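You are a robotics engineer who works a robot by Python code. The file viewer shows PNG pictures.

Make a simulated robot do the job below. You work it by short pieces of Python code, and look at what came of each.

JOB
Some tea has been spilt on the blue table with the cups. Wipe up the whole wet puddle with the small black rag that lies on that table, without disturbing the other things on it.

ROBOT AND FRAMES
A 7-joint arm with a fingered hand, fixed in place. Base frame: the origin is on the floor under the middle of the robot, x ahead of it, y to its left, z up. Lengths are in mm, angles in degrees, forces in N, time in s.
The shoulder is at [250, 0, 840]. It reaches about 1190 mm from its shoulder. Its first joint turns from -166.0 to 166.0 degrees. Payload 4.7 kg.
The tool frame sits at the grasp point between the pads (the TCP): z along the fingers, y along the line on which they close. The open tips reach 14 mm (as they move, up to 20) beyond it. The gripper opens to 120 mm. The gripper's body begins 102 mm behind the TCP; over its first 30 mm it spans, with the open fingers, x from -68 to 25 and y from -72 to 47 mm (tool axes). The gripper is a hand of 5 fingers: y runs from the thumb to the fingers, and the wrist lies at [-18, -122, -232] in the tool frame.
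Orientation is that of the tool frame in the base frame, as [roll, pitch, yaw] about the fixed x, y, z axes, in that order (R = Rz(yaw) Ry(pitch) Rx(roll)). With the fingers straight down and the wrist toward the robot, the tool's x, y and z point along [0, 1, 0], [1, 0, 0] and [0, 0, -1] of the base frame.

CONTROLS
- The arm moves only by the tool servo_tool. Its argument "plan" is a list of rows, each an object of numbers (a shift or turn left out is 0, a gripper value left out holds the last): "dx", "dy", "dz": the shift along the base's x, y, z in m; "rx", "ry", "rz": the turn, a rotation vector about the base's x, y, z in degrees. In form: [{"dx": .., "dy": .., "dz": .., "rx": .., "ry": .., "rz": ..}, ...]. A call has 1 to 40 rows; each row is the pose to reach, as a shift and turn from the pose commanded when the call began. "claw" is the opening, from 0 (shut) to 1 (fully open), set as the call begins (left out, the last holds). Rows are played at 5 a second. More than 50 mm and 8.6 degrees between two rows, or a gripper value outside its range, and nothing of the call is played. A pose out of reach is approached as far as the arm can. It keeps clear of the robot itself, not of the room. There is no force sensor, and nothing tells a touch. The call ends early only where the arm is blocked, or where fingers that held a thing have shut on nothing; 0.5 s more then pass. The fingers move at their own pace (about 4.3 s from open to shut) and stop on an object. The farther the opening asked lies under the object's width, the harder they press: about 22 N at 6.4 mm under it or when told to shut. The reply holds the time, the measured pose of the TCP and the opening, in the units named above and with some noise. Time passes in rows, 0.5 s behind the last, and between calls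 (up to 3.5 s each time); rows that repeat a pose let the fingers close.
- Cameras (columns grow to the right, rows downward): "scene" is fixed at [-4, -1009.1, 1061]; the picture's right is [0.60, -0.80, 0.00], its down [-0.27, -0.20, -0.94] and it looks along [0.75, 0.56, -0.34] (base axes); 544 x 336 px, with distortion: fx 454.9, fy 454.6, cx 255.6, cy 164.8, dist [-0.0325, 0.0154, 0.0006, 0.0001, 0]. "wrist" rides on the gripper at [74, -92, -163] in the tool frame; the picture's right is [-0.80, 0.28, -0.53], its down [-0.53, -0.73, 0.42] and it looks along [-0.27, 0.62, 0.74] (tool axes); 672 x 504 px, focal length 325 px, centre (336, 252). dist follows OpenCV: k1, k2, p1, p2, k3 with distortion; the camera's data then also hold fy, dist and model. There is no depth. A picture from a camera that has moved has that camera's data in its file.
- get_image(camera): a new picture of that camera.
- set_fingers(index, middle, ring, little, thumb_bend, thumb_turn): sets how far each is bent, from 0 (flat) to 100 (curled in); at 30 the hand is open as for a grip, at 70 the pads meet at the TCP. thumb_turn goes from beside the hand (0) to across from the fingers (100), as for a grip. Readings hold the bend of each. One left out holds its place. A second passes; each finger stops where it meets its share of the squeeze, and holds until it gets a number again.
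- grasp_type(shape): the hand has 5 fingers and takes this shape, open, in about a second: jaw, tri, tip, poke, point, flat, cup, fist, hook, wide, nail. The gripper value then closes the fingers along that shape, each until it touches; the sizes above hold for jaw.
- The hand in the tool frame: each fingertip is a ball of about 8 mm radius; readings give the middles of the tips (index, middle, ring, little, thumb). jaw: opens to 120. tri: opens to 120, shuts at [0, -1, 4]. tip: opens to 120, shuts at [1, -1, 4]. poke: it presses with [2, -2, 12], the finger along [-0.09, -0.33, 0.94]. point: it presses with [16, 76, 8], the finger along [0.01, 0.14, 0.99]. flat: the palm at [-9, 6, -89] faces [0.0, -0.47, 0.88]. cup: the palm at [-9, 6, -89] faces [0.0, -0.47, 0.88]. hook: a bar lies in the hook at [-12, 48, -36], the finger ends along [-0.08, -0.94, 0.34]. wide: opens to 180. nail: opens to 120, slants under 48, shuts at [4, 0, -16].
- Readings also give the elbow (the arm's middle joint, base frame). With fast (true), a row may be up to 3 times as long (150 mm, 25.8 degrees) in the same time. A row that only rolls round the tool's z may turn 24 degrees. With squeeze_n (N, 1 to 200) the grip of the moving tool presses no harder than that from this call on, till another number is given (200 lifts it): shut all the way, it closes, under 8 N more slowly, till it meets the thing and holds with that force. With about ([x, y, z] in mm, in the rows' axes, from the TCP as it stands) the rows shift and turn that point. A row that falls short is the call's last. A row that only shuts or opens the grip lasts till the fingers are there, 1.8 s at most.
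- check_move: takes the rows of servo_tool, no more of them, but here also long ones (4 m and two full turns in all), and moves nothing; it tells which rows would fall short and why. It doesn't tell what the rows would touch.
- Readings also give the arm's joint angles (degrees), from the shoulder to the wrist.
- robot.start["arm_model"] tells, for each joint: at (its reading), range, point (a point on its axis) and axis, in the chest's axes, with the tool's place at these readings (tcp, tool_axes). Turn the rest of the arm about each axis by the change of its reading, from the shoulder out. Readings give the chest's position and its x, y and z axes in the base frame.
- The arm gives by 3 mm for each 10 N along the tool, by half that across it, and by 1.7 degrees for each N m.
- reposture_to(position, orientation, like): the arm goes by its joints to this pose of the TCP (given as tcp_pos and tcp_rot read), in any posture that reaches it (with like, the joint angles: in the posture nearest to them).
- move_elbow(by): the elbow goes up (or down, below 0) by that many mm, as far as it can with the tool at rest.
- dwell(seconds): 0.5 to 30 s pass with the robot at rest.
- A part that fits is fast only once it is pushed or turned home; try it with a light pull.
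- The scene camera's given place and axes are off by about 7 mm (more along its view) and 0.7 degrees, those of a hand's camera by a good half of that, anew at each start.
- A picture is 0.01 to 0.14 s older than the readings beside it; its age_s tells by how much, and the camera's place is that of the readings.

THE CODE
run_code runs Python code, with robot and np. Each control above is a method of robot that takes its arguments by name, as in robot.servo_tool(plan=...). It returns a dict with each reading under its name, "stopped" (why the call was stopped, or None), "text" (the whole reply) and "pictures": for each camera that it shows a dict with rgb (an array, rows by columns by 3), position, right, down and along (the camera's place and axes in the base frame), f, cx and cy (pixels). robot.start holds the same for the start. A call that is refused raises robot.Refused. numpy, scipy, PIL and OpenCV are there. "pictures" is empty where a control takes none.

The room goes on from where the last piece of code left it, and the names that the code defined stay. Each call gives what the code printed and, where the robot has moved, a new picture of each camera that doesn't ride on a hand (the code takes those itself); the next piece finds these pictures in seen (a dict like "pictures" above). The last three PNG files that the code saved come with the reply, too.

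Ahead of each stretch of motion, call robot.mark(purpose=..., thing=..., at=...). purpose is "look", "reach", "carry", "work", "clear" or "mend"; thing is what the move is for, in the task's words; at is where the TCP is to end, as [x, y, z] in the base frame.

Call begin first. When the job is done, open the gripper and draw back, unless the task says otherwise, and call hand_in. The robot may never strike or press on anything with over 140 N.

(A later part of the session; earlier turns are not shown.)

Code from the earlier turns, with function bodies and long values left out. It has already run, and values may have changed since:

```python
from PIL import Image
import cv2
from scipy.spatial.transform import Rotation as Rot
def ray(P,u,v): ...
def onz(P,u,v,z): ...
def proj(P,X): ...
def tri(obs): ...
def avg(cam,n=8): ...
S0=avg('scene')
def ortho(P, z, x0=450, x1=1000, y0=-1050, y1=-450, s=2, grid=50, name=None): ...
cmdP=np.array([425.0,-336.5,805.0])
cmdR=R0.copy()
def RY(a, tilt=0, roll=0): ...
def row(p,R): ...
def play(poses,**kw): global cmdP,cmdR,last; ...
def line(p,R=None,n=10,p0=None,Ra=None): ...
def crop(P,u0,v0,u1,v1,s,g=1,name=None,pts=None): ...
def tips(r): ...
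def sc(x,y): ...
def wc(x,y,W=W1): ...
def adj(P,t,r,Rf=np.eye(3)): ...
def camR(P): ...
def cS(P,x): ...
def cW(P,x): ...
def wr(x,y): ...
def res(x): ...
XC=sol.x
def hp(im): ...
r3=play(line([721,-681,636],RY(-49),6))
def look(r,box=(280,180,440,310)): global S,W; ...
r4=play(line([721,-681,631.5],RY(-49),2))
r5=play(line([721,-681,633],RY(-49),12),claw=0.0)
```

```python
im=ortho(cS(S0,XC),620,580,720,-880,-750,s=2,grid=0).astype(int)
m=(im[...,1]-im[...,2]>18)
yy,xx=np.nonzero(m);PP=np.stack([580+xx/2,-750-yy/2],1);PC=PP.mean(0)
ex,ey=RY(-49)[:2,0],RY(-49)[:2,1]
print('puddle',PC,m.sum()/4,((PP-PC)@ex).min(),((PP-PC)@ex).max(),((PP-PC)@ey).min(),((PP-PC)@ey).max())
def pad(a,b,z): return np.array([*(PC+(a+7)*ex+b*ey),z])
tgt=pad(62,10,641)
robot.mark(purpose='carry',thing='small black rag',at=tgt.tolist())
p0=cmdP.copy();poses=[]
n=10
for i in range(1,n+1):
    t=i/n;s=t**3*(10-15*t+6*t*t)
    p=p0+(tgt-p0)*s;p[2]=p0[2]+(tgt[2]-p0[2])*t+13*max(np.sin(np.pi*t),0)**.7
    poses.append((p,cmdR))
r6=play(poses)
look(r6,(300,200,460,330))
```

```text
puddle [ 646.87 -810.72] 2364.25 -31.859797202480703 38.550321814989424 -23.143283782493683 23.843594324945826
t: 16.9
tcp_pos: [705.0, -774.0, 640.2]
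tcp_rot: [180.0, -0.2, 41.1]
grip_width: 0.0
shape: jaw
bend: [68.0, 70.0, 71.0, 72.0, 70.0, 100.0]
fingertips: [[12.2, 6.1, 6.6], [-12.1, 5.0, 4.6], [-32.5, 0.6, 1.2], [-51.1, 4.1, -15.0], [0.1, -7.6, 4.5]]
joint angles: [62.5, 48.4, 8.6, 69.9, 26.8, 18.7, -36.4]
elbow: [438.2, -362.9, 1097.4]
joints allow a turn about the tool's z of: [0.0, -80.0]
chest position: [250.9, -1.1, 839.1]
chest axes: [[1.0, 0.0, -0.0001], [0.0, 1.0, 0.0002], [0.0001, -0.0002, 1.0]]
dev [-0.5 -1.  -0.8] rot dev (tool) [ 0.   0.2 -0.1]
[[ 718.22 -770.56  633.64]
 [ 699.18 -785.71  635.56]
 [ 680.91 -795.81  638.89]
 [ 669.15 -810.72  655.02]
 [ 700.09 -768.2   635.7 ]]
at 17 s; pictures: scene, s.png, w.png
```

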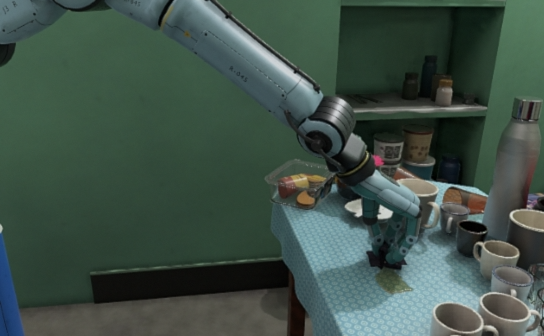

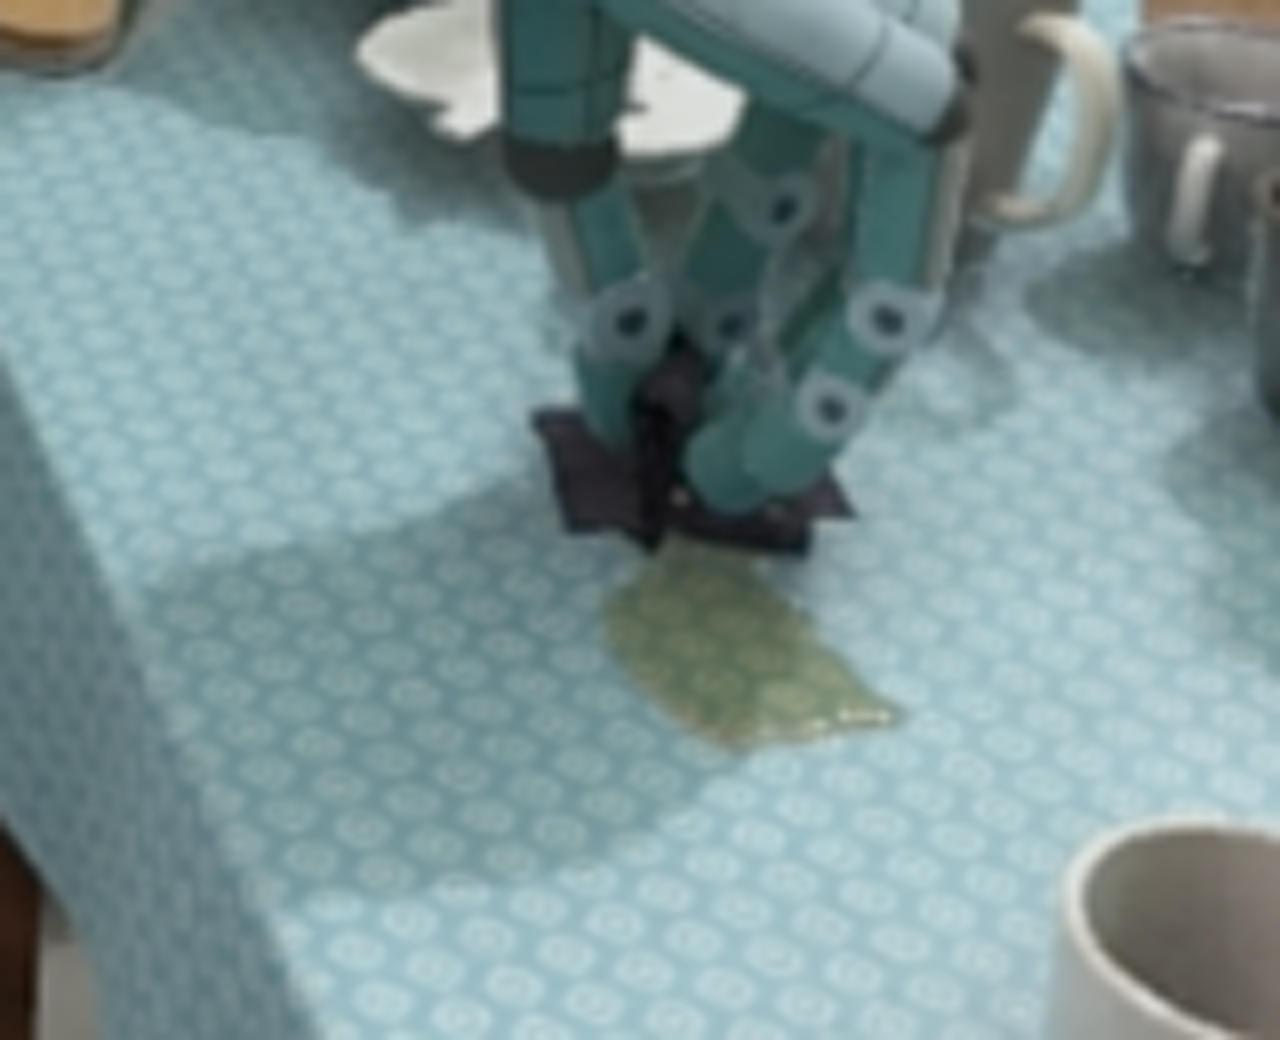

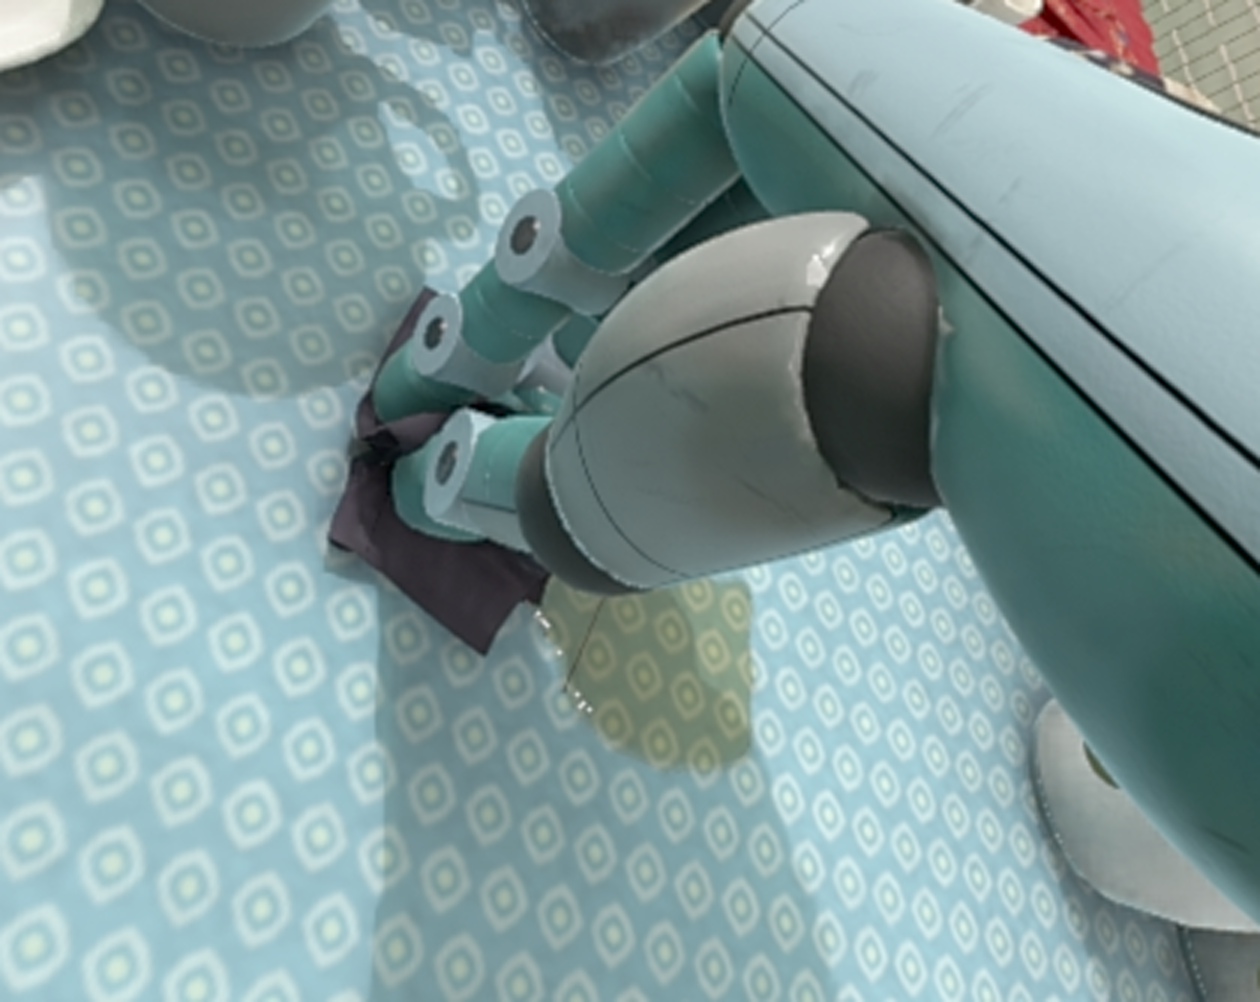

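```python
from scipy.interpolate import PchipInterpolator
def path(pts,n):
    pts=np.array(pts,float);d=np.r_[0,np.cumsum(np.linalg.norm(np.diff(pts,axis=0),axis=1))]
    f=PchipInterpolator(d,pts);v=np.minimum(1,np.minimum(np.arange(1,n+1),np.arange(n,0,-1))/3);s=np.cumsum(v)/v.sum()*d[-1]
    return [(f(min(x,d[-1])),cmdR) for x in s]
zw=634.5
pts=[cmdP,pad(58,10,zw),pad(20,11,zw),pad(-18,13,zw),pad(-26,8,zw),pad(-28,0,zw),pad(-26,-8,zw),pad(-18,-13,zw),pad(25,-13,zw),pad(55,-3,zw),pad(68,0,zw)]
robot.mark(purpose='work',thing='tea puddle',at=pts[-1].tolist())
r7=play(path(pts,36))
look(r7,(300,200,460,330))
```

```text
t: 24.4
tcp_pos: [701.6, -761.4, 635.7]
tcp_rot: [-180.0, 0.0, 41.0]
grip_width: 0.0
shape: jaw
bend: [68.0, 70.0, 71.0, 72.0, 70.0, 100.0]
fingertips: [[12.2, 6.1, 6.6], [-12.1, 5.0, 4.6], [-32.5, 0.6, 1.2], [-51.1, 4.1, -15.0], [0.1, -7.6, 4.5]]
joint angles: [62.2, 46.5, 10.7, 71.3, 28.3, 17.1, -37.8]
elbow: [438.7, -360.6, 1106.2]
joints allow a turn about the tool's z of: [0.0, -80.0]
chest position: [250.8, -1.0, 839.1]
chest axes: [[1.0, 0.0, 0.0], [0.0, 1.0, 0.0001], [0.0, -0.0001, 1.0]]
dev [-1.87  0.11  1.2 ] rot dev (tool) [0. 0. 0.]
[[ 714.81 -758.    629.1 ]
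 [ 695.75 -773.11  631.1 ]
 [ 677.47 -783.17  634.5 ]
 [ 665.72 -798.02  650.7 ]
 [ 696.69 -755.6   631.2 ]]
at 24 s; pictures: scene, s.png, w.png
```

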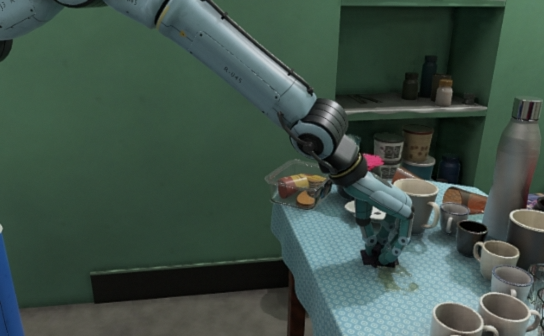

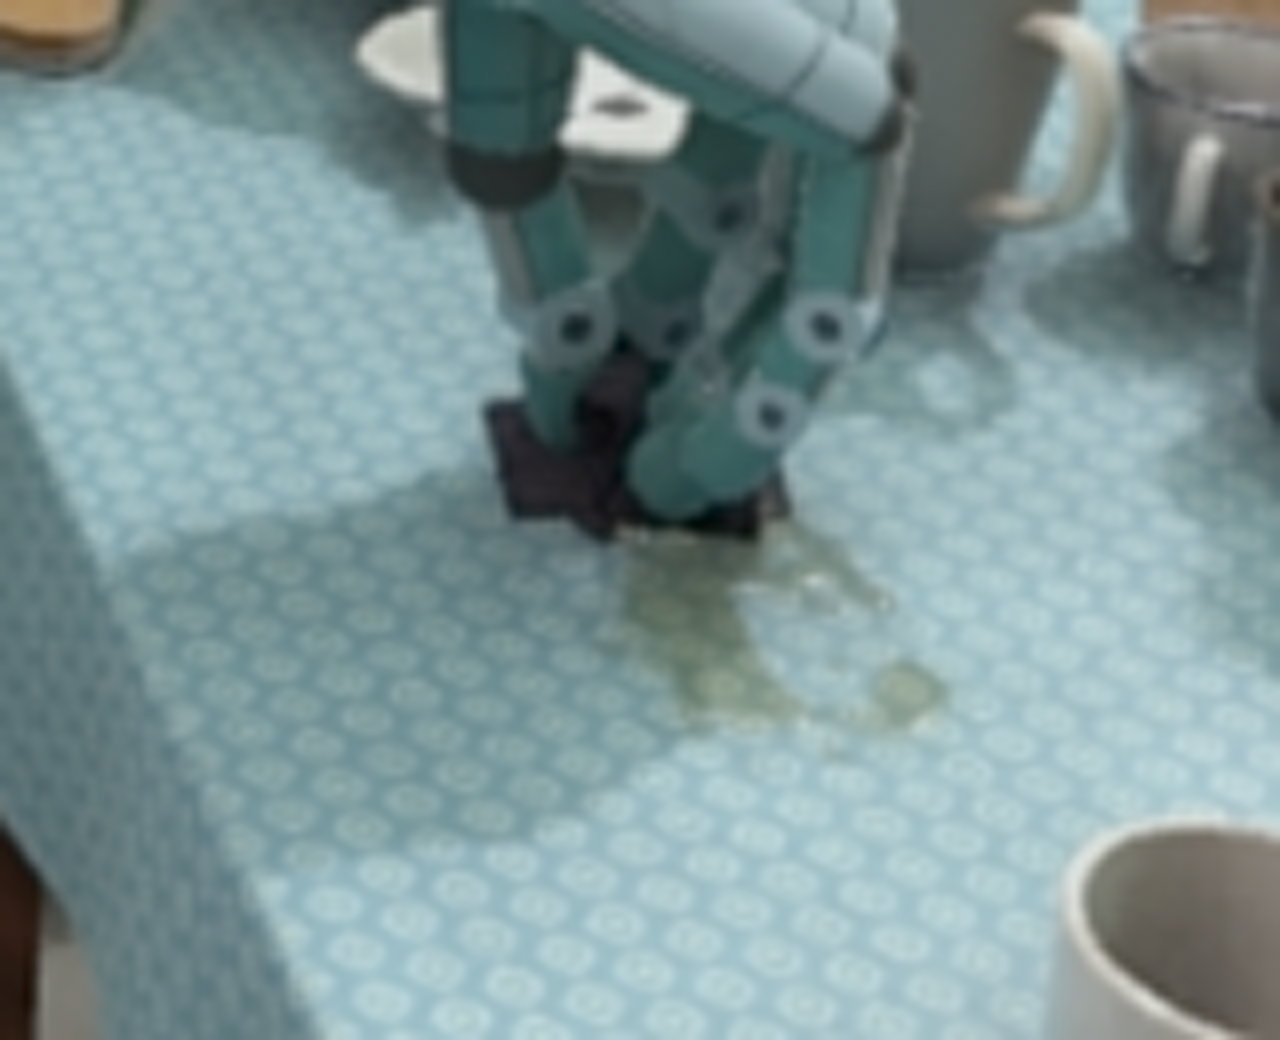

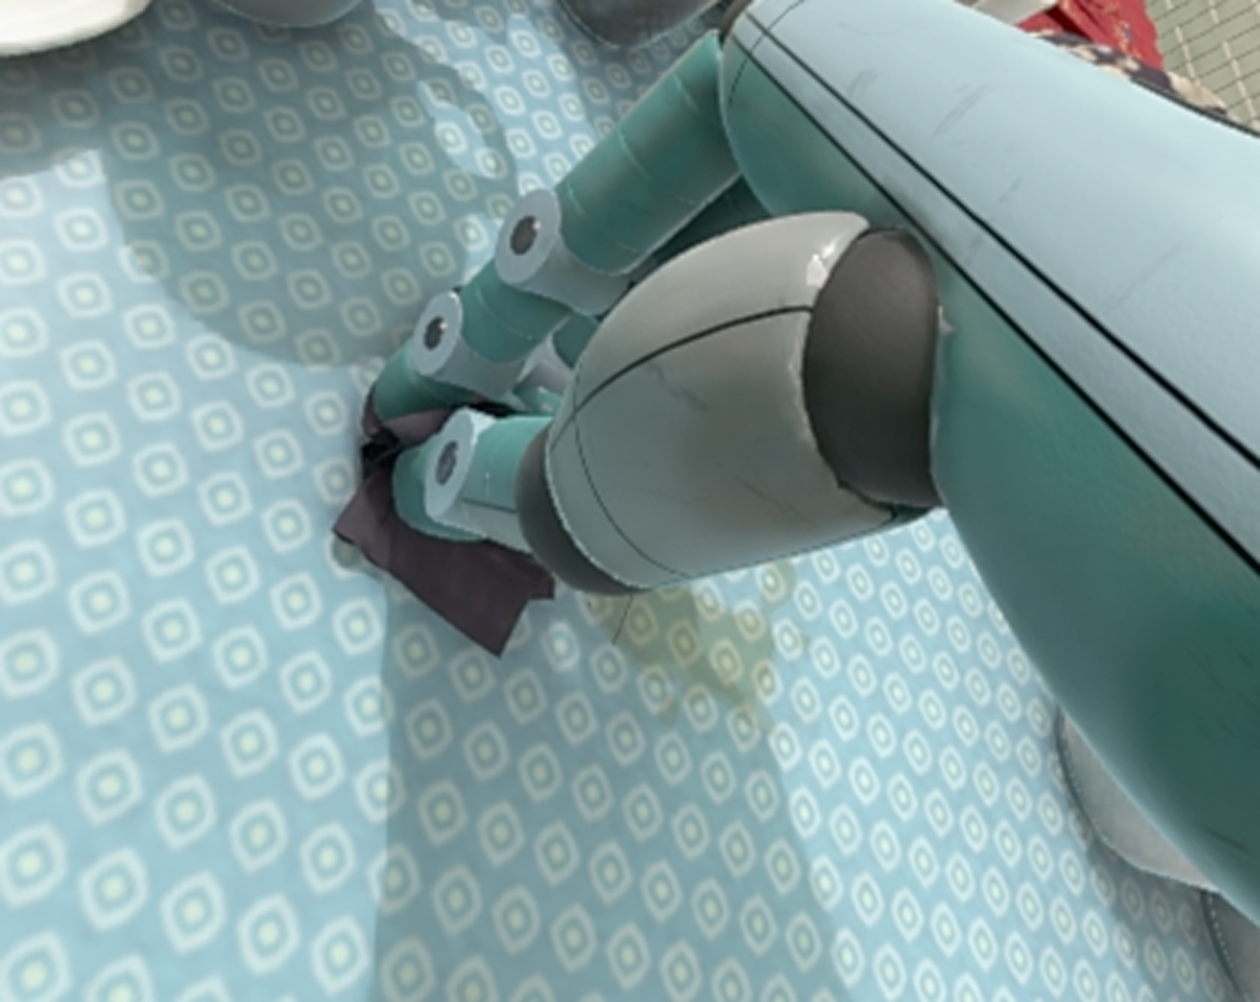

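```python
def padmap(P,a0=-80,a1=130,b0=-80,b1=90,s=4):
    B,A=np.meshgrid(np.arange(b0,b1,1/s),np.arange(a1,a0,-1/s))
    XY=PC+A.reshape(-1,1)*ex+B.reshape(-1,1)*ey
    uv=proj(P,np.c_[XY,np.full(len(XY),620.)]).astype(np.float32)
    im=cv2.remap(P['rgb'],uv[:,0].reshape(A.shape),uv[:,1].reshape(A.shape),cv2.INTER_CUBIC)
    im=np.ascontiguousarray(im);ov=im.copy()
    for b in range(b0,b1,20): cv2.line(ov,((b-b0)*s,0),((b-b0)*s,im.shape[0]),(255,0,0),1)
    for a in range(a0,a1,20): cv2.line(ov,(0,(a1-a)*s),(im.shape[1],(a1-a)*s),(255,0,0),1)
    im=cv2.addWeighted(im,.8,ov,.2,0)
    for b in range(b0,b1,20): cv2.putText(im,str(b),((b-b0)*s+2,12),0,.45,(255,0,0),1)
    for a in range(a0,a1,20): cv2.putText(im,str(a),(2,(a1-a)*s-2),0,.45,(255,0,0),1)
    return im
def yel(P):
    f=cv2.GaussianBlur(P['rgb'].astype(np.float32),(0,0),.6)+2
    return np.log((f[...,0]+f[...,1])/2/f[...,2])
def resid(name='m.png'):
    D=dict(S);d=yel(S)-yel(S0);D['rgb']=np.repeat(np.clip(40+d*700,0,255)[...,None],3,2).astype(np.uint8)
    Image.fromarray(np.hstack([padmap(S),padmap(D),padmap(W)])).save(name)
    return d
d=resid()
print(yel(S0)[278:283,390:395].mean()-yel(S0)[278:283,360:370].mean(), d[276:282,386:390].mean())
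```

```text
0.4338815 -0.19645913
at 24 s; pictures: none, as the robot has not moved
```

```python
def yel(P,box=(330,300,420,334)):
    f=np.log(cv2.GaussianBlur(P['rgb'].astype(np.float32),(0,0),.8)+2)
    q=f[box[1]:box[3],box[0]:box[2]].reshape(-1,3)
    A=np.c_[q[:,0]-q[:,1],np.ones(len(q))];c=np.linalg.lstsq(A,q[:,1]-q[:,2],rcond=None)[0]
    return (f[...,1]-f[...,2])-np.median(q[:,1]-q[:,2])
cnt=0
def resid():
    global cnt;cnt+=1
    D=dict(S);d=yel(S);D['rgb']=np.repeat(np.clip(40+d*900,0,255)[...,None],3,2).astype(np.uint8)
    Image.fromarray(np.hstack([padmap(S),padmap(D),padmap(W)])).save(f'map{cnt}.png')
    return d
d=resid()
print(yel(S0)[278:283,390:395].mean(), d[276:282,386:390].mean())
```

```text
0.37144306 0.2237045
at 24 s; pictures: none, as the robot has not moved
```

View /workdir/runs/start0/map1.png

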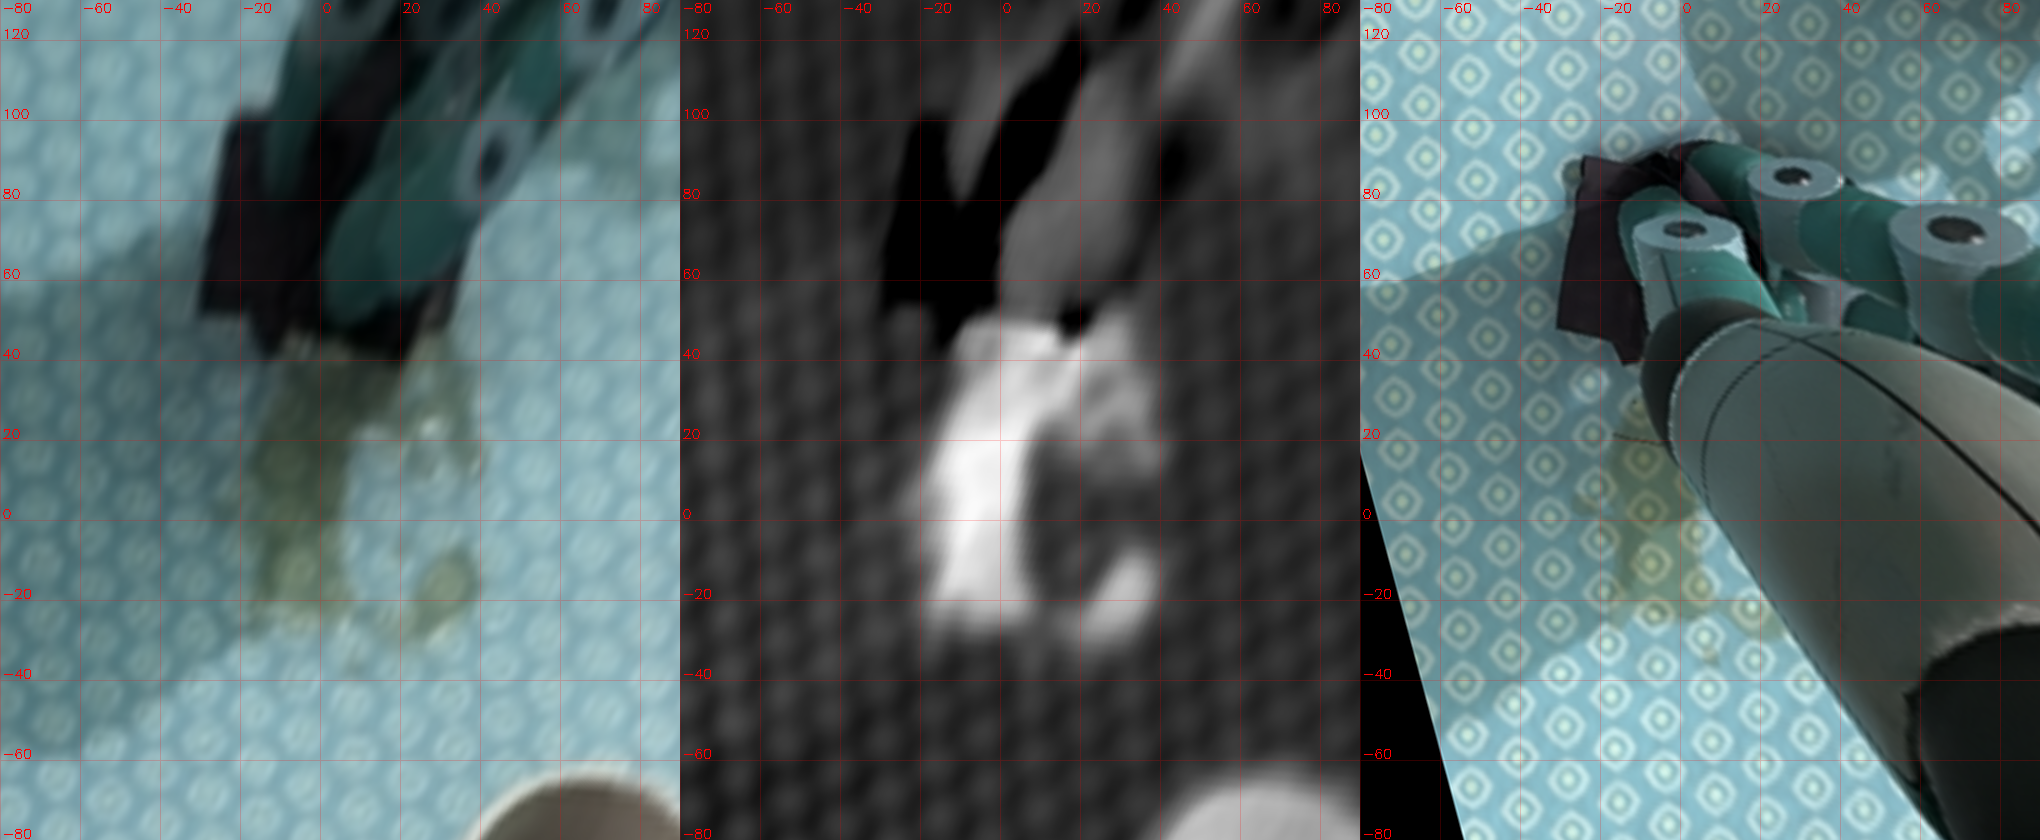

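```python
zw=635
pts=[cmdP,pad(58,14,zw),pad(40,24,zw),pad(10,26,zw),pad(-18,26,zw),pad(-27,19,zw),pad(-27,8,zw),pad(-18,2,zw),pad(25,2,zw),pad(60,6,zw),pad(85,8,zw)]
robot.mark(purpose='work',thing='tea puddle',at=pts[-1].tolist())
r8=play(path(pts,40))
look(r8,(300,200,460,330));d=resid()
```

```text
t: 32.8
tcp_pos: [721.0, -754.9, 635.4]
tcp_rot: [-180.0, 0.0, 41.0]
grip_width: 0.0
shape: jaw
bend: [68.0, 70.0, 71.0, 72.0, 70.0, 100.0]
fingertips: [[12.2, 6.1, 6.6], [-12.1, 5.0, 4.6], [-32.5, 0.6, 1.2], [-51.1, 4.1, -15.0], [0.1, -7.6, 4.5]]
joint angles: [60.9, 49.2, 5.8, 73.5, 26.1, 16.7, -34.7]
elbow: [447.2, -354.9, 1102.6]
joints allow a turn about the tool's z of: [0.0, -80.0]
chest position: [250.9, -1.0, 839.1]
chest axes: [[1.0, 0.0, -0.0001], [0.0, 1.0, 0.0001], [0.0001, -0.0001, 1.0]]
dev [-0.55  1.5   0.4 ] rot dev (tool) [0. 0. 0.]
[[ 734.21 -751.5   628.8 ]
 [ 715.15 -766.61  630.8 ]
 [ 696.87 -776.67  634.2 ]
 [ 685.12 -791.52  650.4 ]
 [ 716.09 -749.1   630.9 ]]
at 33 s; pictures: scene, s.png, w.png
```

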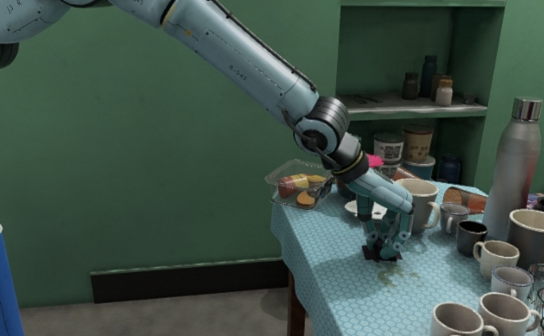

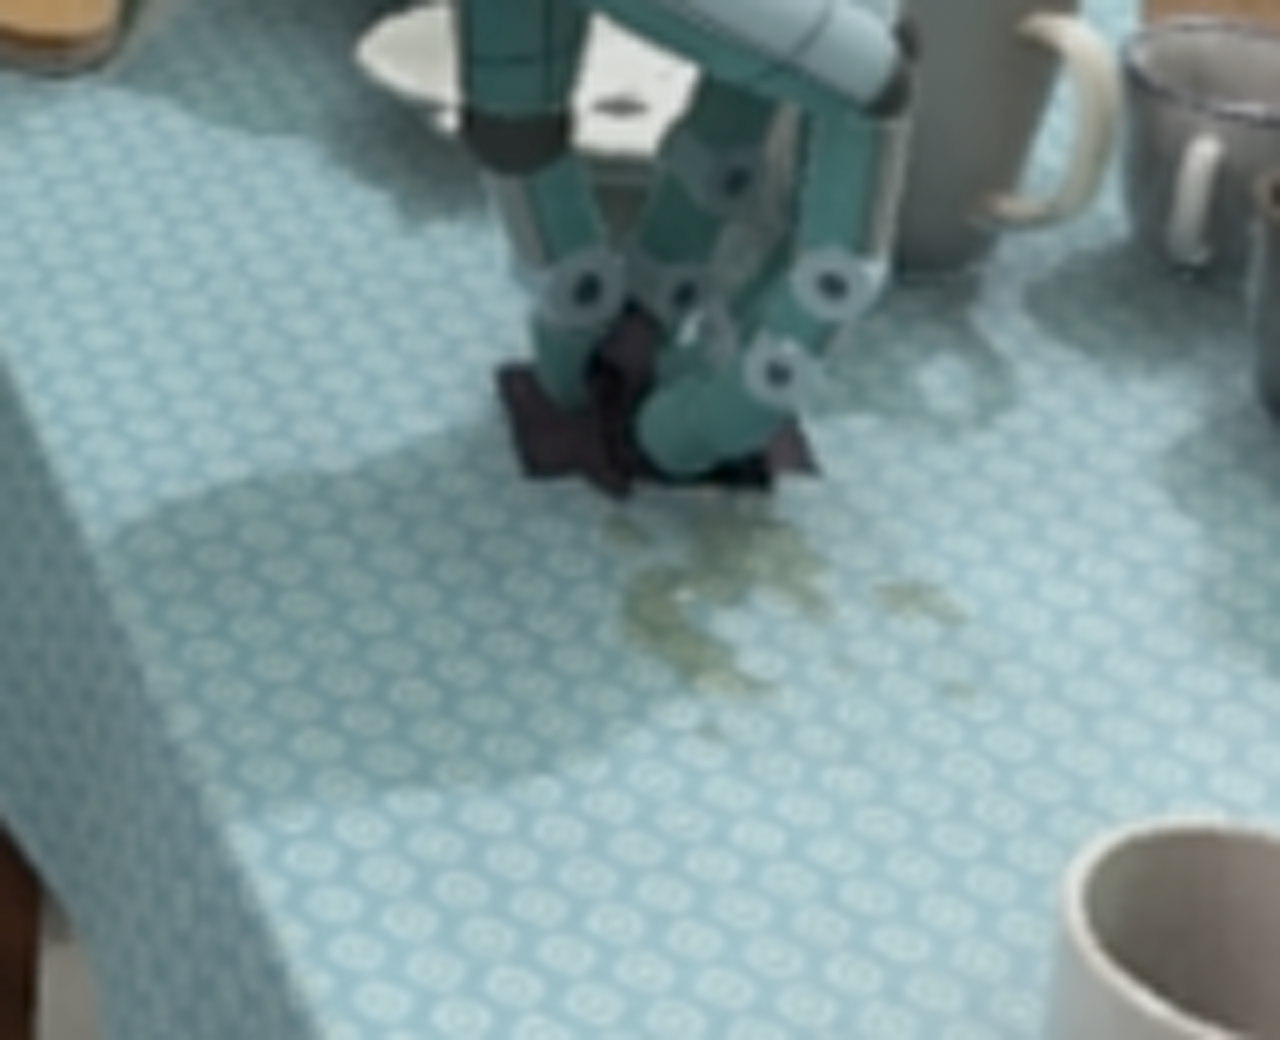

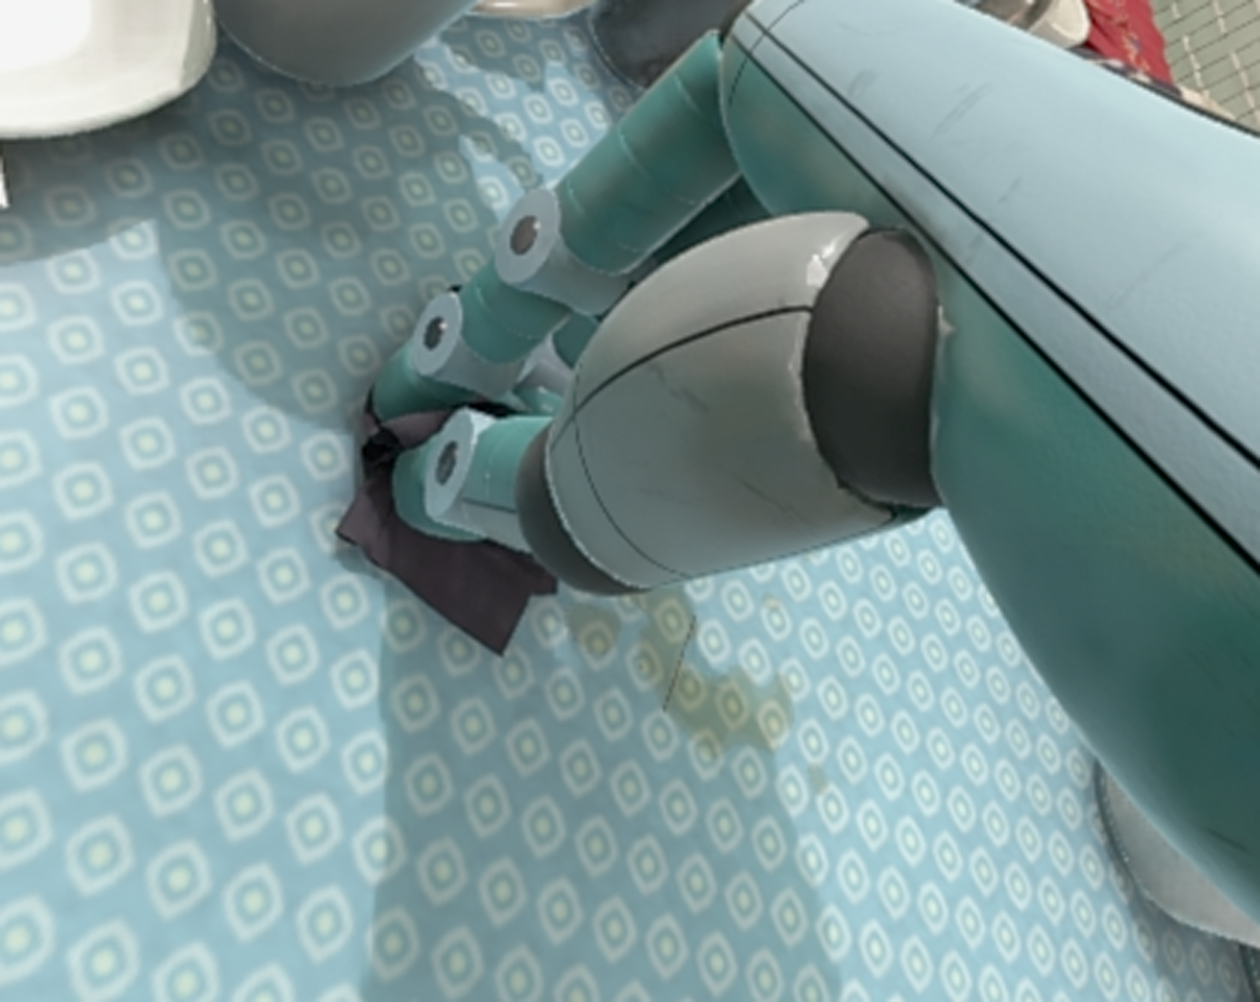

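View /workdir/runs/start0/map2.png

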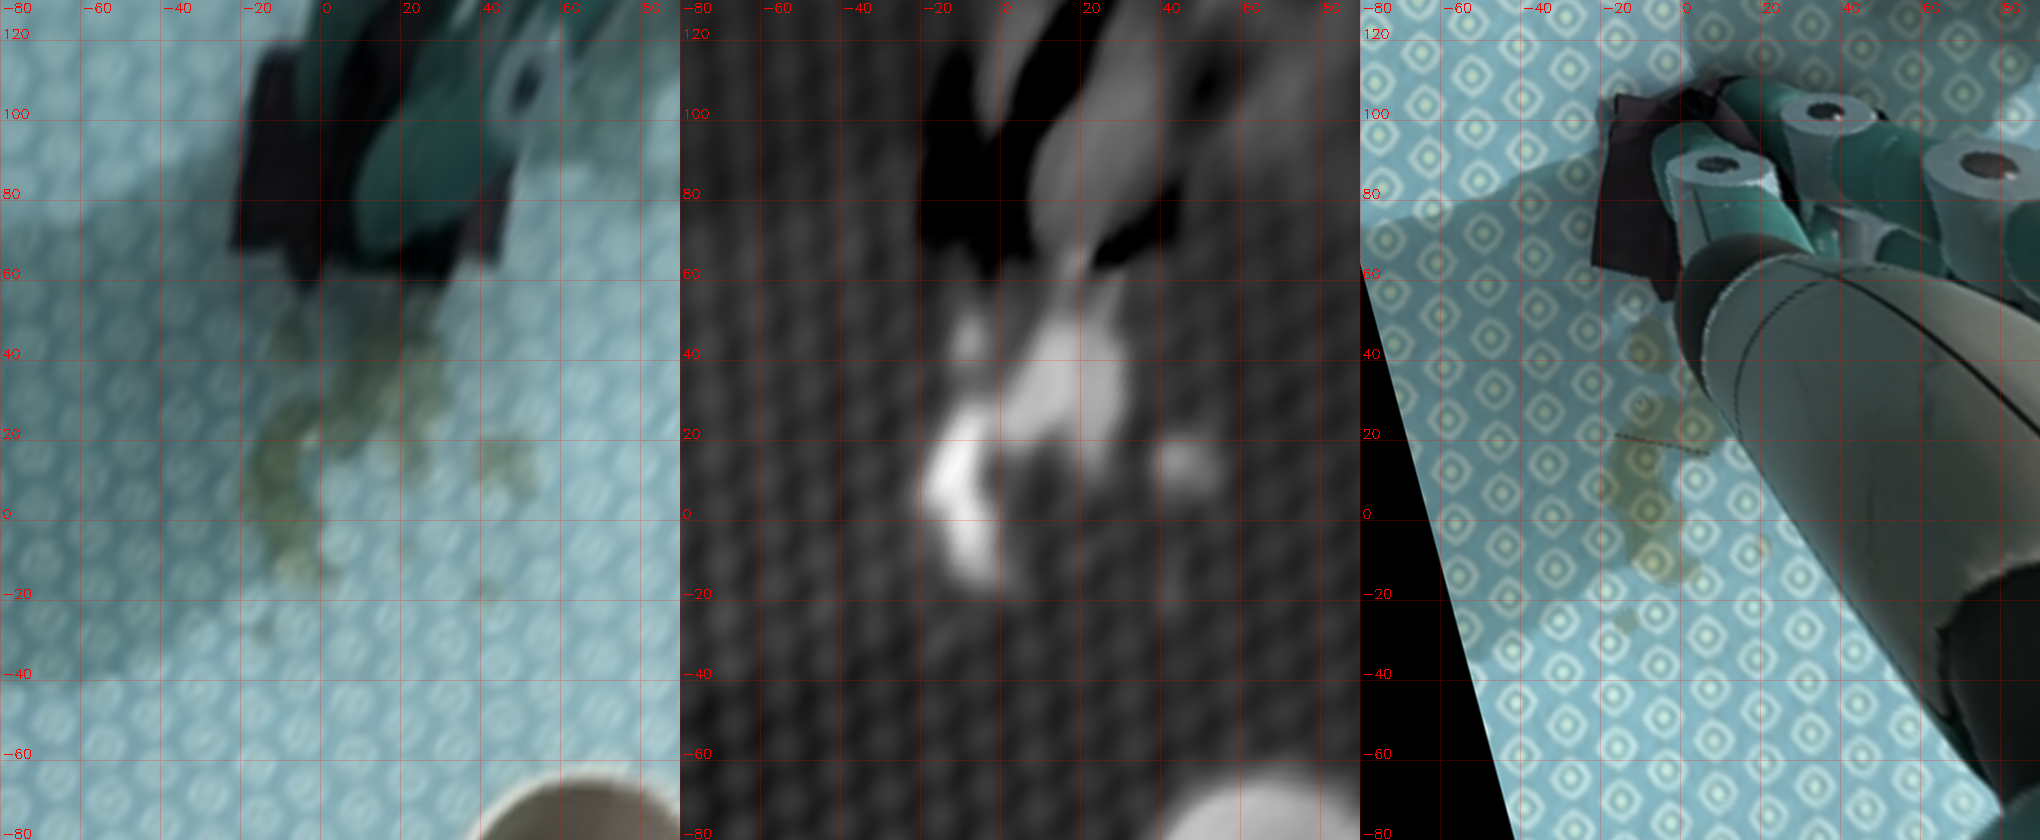

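```python
zw=634.3
pts=[cmdP,pad(68,-10,zw),pad(45,-19,zw),pad(10,-23,zw),pad(-20,-22,zw),pad(-28,-14,zw),pad(-22,-4,zw),pad(0,0,zw),pad(30,4,zw),pad(62,8,zw)]
robot.mark(purpose='work',thing='tea puddle',at=pts[-1].tolist())
r9=play(path(pts,40))
pts=[cmdP,pad(55,18,zw),pad(25,31,zw),pad(-12,30,zw),pad(-22,20,zw),pad(-18,-2,zw),pad(-2,-16,zw),pad(20,-12,zw),pad(45,-2,zw),pad(92,2,zw)]
robot.mark(purpose='work',thing='tea puddle',at=pts[-1].tolist())
r9=play(path(pts,40))
look(r9,(300,200,460,330));d=resid()
```

```text
t: 41.2
tcp_pos: [704.9, -772.0, 634.6]
tcp_rot: [179.9, 0.0, 41.0]
grip_width: 0.0
shape: jaw
bend: [68.0, 70.0, 71.0, 72.0, 70.0, 100.0]
fingertips: [[12.2, 6.1, 6.6], [-12.1, 5.0, 4.6], [-32.5, 0.6, 1.2], [-51.1, 4.1, -15.0], [0.1, -7.6, 4.5]]
joint angles: [62.5, 48.9, 7.8, 71.0, 27.6, 17.9, -37.2]
elbow: [440.5, -363.6, 1097.7]
joints allow a turn about the tool's z of: [0.0, -80.0]
chest position: [250.8, -1.0, 839.1]
chest axes: [[1.0, 0.0, 0.0], [0.0, 1.0, 0.0001], [0.0, -0.0001, 1.0]]
t: 49.6
tcp_pos: [722.3, -747.7, 636.0]
tcp_rot: [179.9, 0.1, 41.0]
grip_width: 0.0
shape: jaw
bend: [68.0, 70.0, 71.0, 72.0, 70.0, 100.0]
fingertips: [[12.2, 6.1, 6.6], [-12.1, 5.0, 4.6], [-32.5, 0.6, 1.2], [-51.1, 4.1, -15.0], [0.1, -7.6, 4.5]]
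joint angles: [60.4, 46.9, 9.2, 73.0, 25.6, 15.9, -33.9]
elbow: [450.8, -352.3, 1106.7]
joints allow a turn about the tool's z of: [0.0, -80.0]
chest position: [250.8, -1.0, 839.1]
chest axes: [[1.0, -0.0001, 0.0], [0.0001, 1.0, 0.0001], [0.0, -0.0001, 1.0]]
dev [-0.59 -0.42  1.7 ] rot dev (tool) [-0.1 -0.1 -0. ]
[[ 735.51 -744.32  629.39]
 [ 716.45 -759.42  631.43]
 [ 698.17 -769.48  634.86]
 [ 686.43 -784.28  651.1 ]
 [ 717.39 -741.91  631.49]]
at 50 s; pictures: scene, s.png, w.png
```

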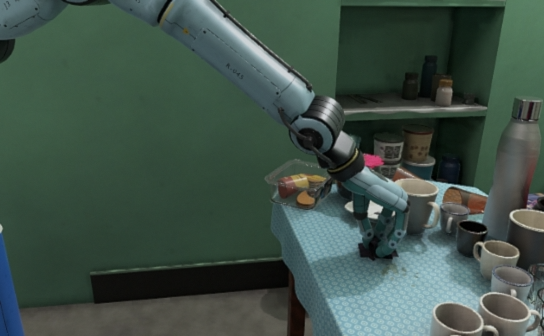

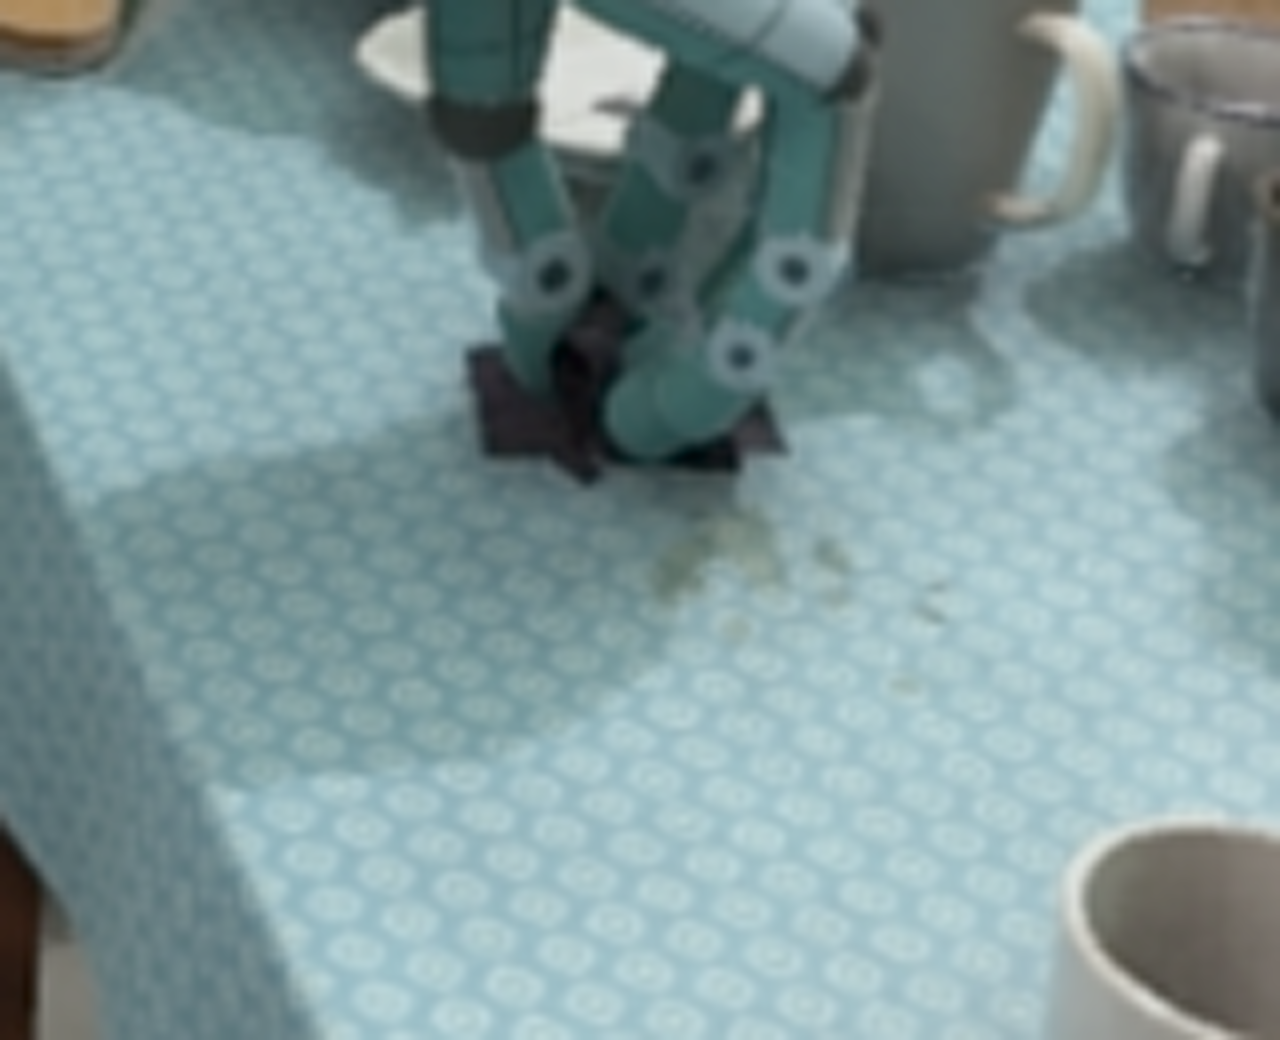

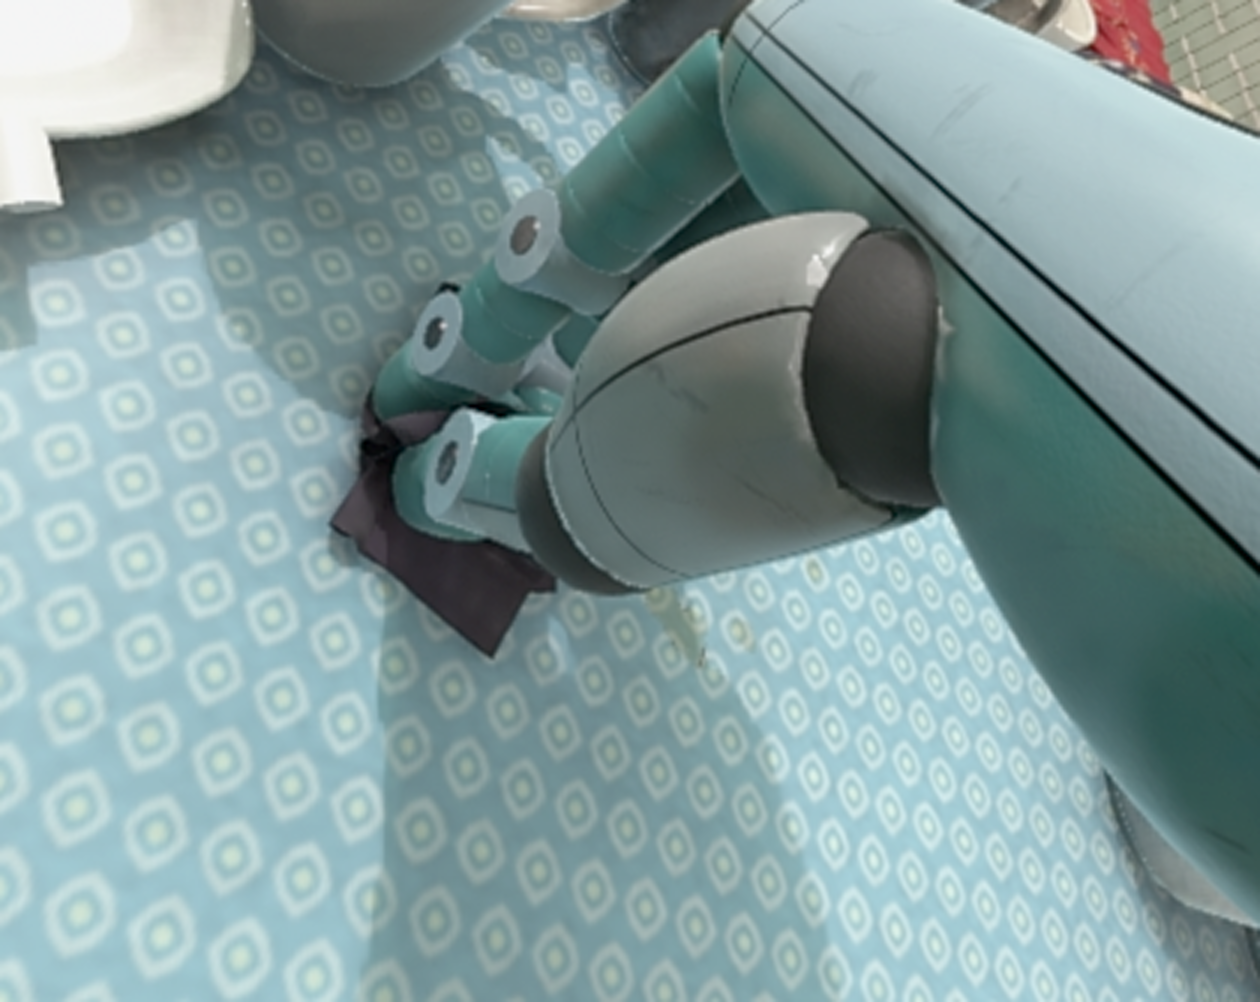

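View /workdir/runs/start0/map3.png

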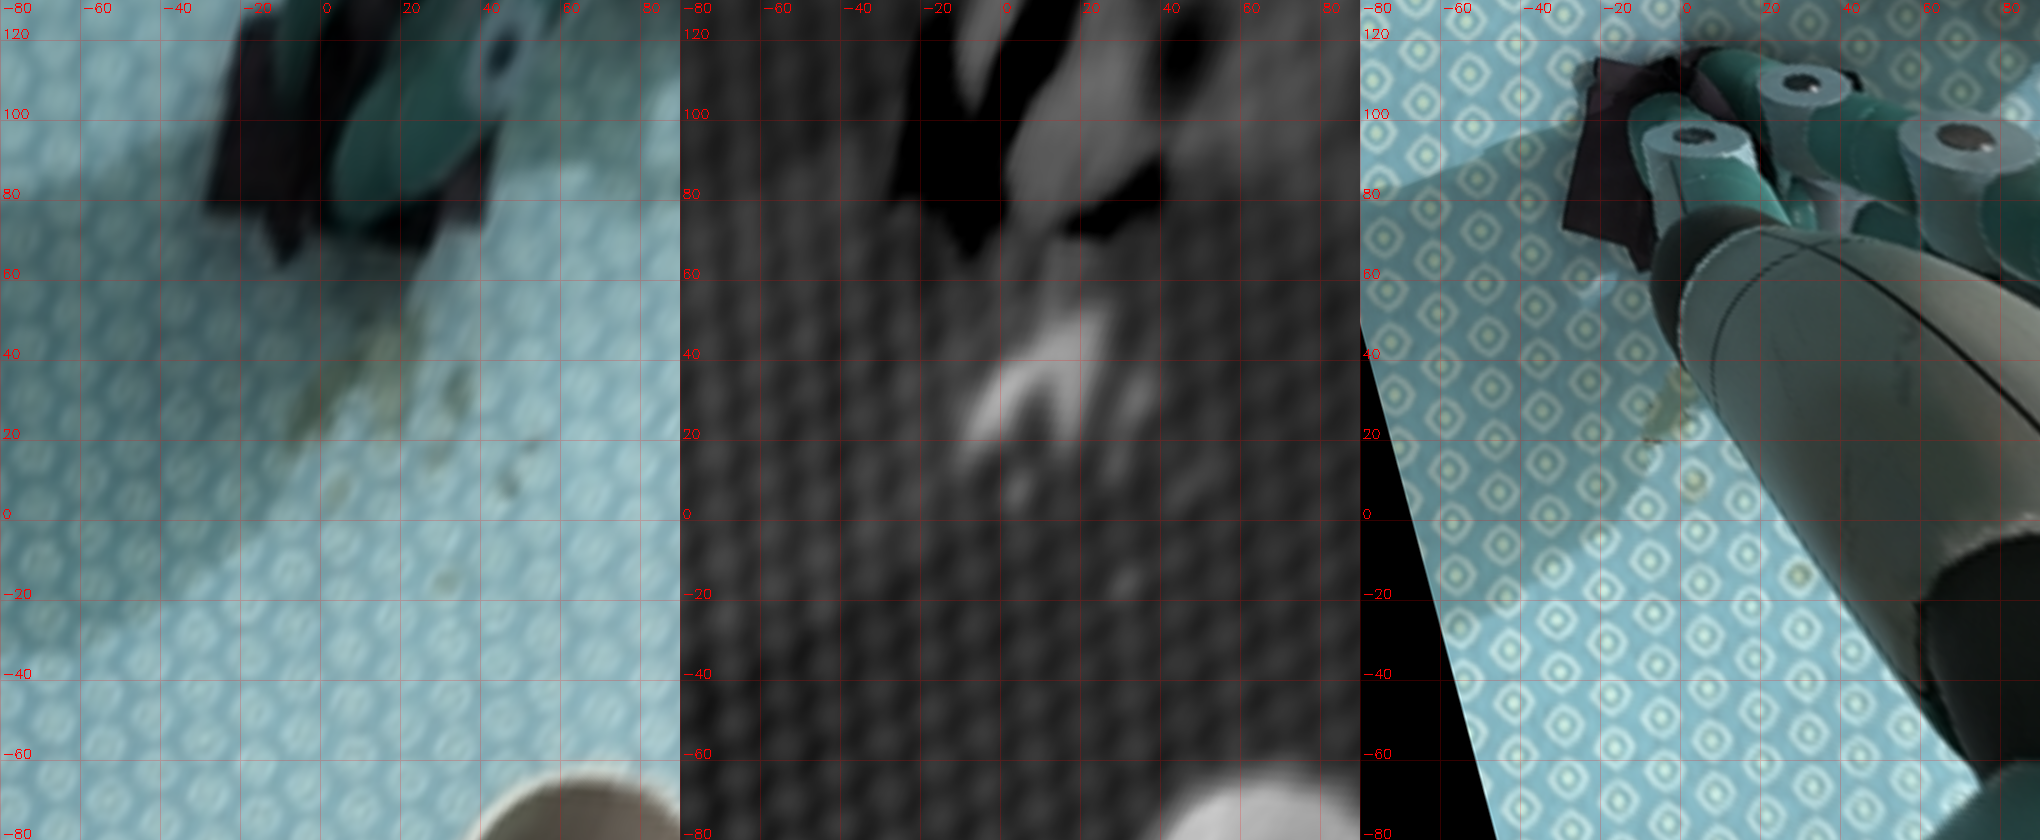

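```python
zw=634.3
pts=[cmdP,pad(60,4,zw),pad(35,18,zw),pad(14,36,zw),pad(-6,34,zw),pad(-18,19,zw),pad(-6,-2,zw),pad(14,-16,zw),pad(34,-16,zw),pad(48,-2,zw),pad(42,14,zw),pad(24,22,zw),pad(10,10,zw),pad(14,-10,zw),pad(30,-15,zw),pad(43,-3,zw),pad(36,10,zw),pad(22,6,zw),pad(22,-7,zw),pad(45,-2,zw),pad(98,2,zw)]
robot.mark(purpose='work',thing='tea puddle',at=pts[-1].tolist())
ps=path(pts,78)
play(ps[:39]);r10=play(ps[39:])
look(r10,(300,200,460,330));d=resid()
```

```text
t: 58.0
tcp_pos: [690.3, -776.6, 635.7]
tcp_rot: [-179.9, 0.0, 41.0]
grip_width: 0.0
shape: jaw
bend: [68.0, 70.0, 71.0, 72.0, 70.0, 100.0]
fingertips: [[12.2, 6.1, 6.6], [-12.1, 5.0, 4.6], [-32.5, 0.6, 1.2], [-51.1, 4.1, -15.0], [0.1, -7.6, 4.5]]
joint angles: [63.6, 50.2, 4.7, 73.3, 29.5, 18.0, -40.0]
elbow: [433.6, -368.3, 1103.7]
joints allow a turn about the tool's z of: [0.0, -80.0]
chest position: [250.8, -1.0, 839.1]
chest axes: [[1.0, 0.0001, 0.0], [-0.0001, 1.0, 0.0001], [0.0, -0.0001, 1.0]]
t: 66.3
tcp_pos: [727.7, -743.6, 636.2]
tcp_rot: [-180.0, 0.1, 41.0]
grip_width: 0.0
shape: jaw
bend: [68.0, 70.0, 71.0, 72.0, 70.0, 100.0]
fingertips: [[12.2, 6.1, 6.6], [-12.1, 5.0, 4.6], [-32.5, 0.6, 1.2], [-51.1, 4.1, -15.0], [0.1, -7.6, 4.5]]
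joint angles: [60.0, 48.3, 6.0, 75.2, 25.4, 15.4, -33.4]
elbow: [455.6, -351.1, 1109.6]
joints allow a turn about the tool's z of: [0.0, -90.0]
chest position: [250.8, -1.0, 839.1]
chest axes: [[1.0, 0.0, 0.0], [0.0, 1.0, 0.0001], [0.0, -0.0001, 1.0]]
dev [ 0.28 -0.26  1.9 ] rot dev (tool) [ 0.  -0.1  0. ]
[[ 740.9  -740.21  629.58]
 [ 721.84 -755.32  631.62]
 [ 703.56 -765.38  635.06]
 [ 691.84 -780.2   651.29]
 [ 722.78 -737.8   631.7 ]]
at 66 s; pictures: scene, s.png, w.png
```

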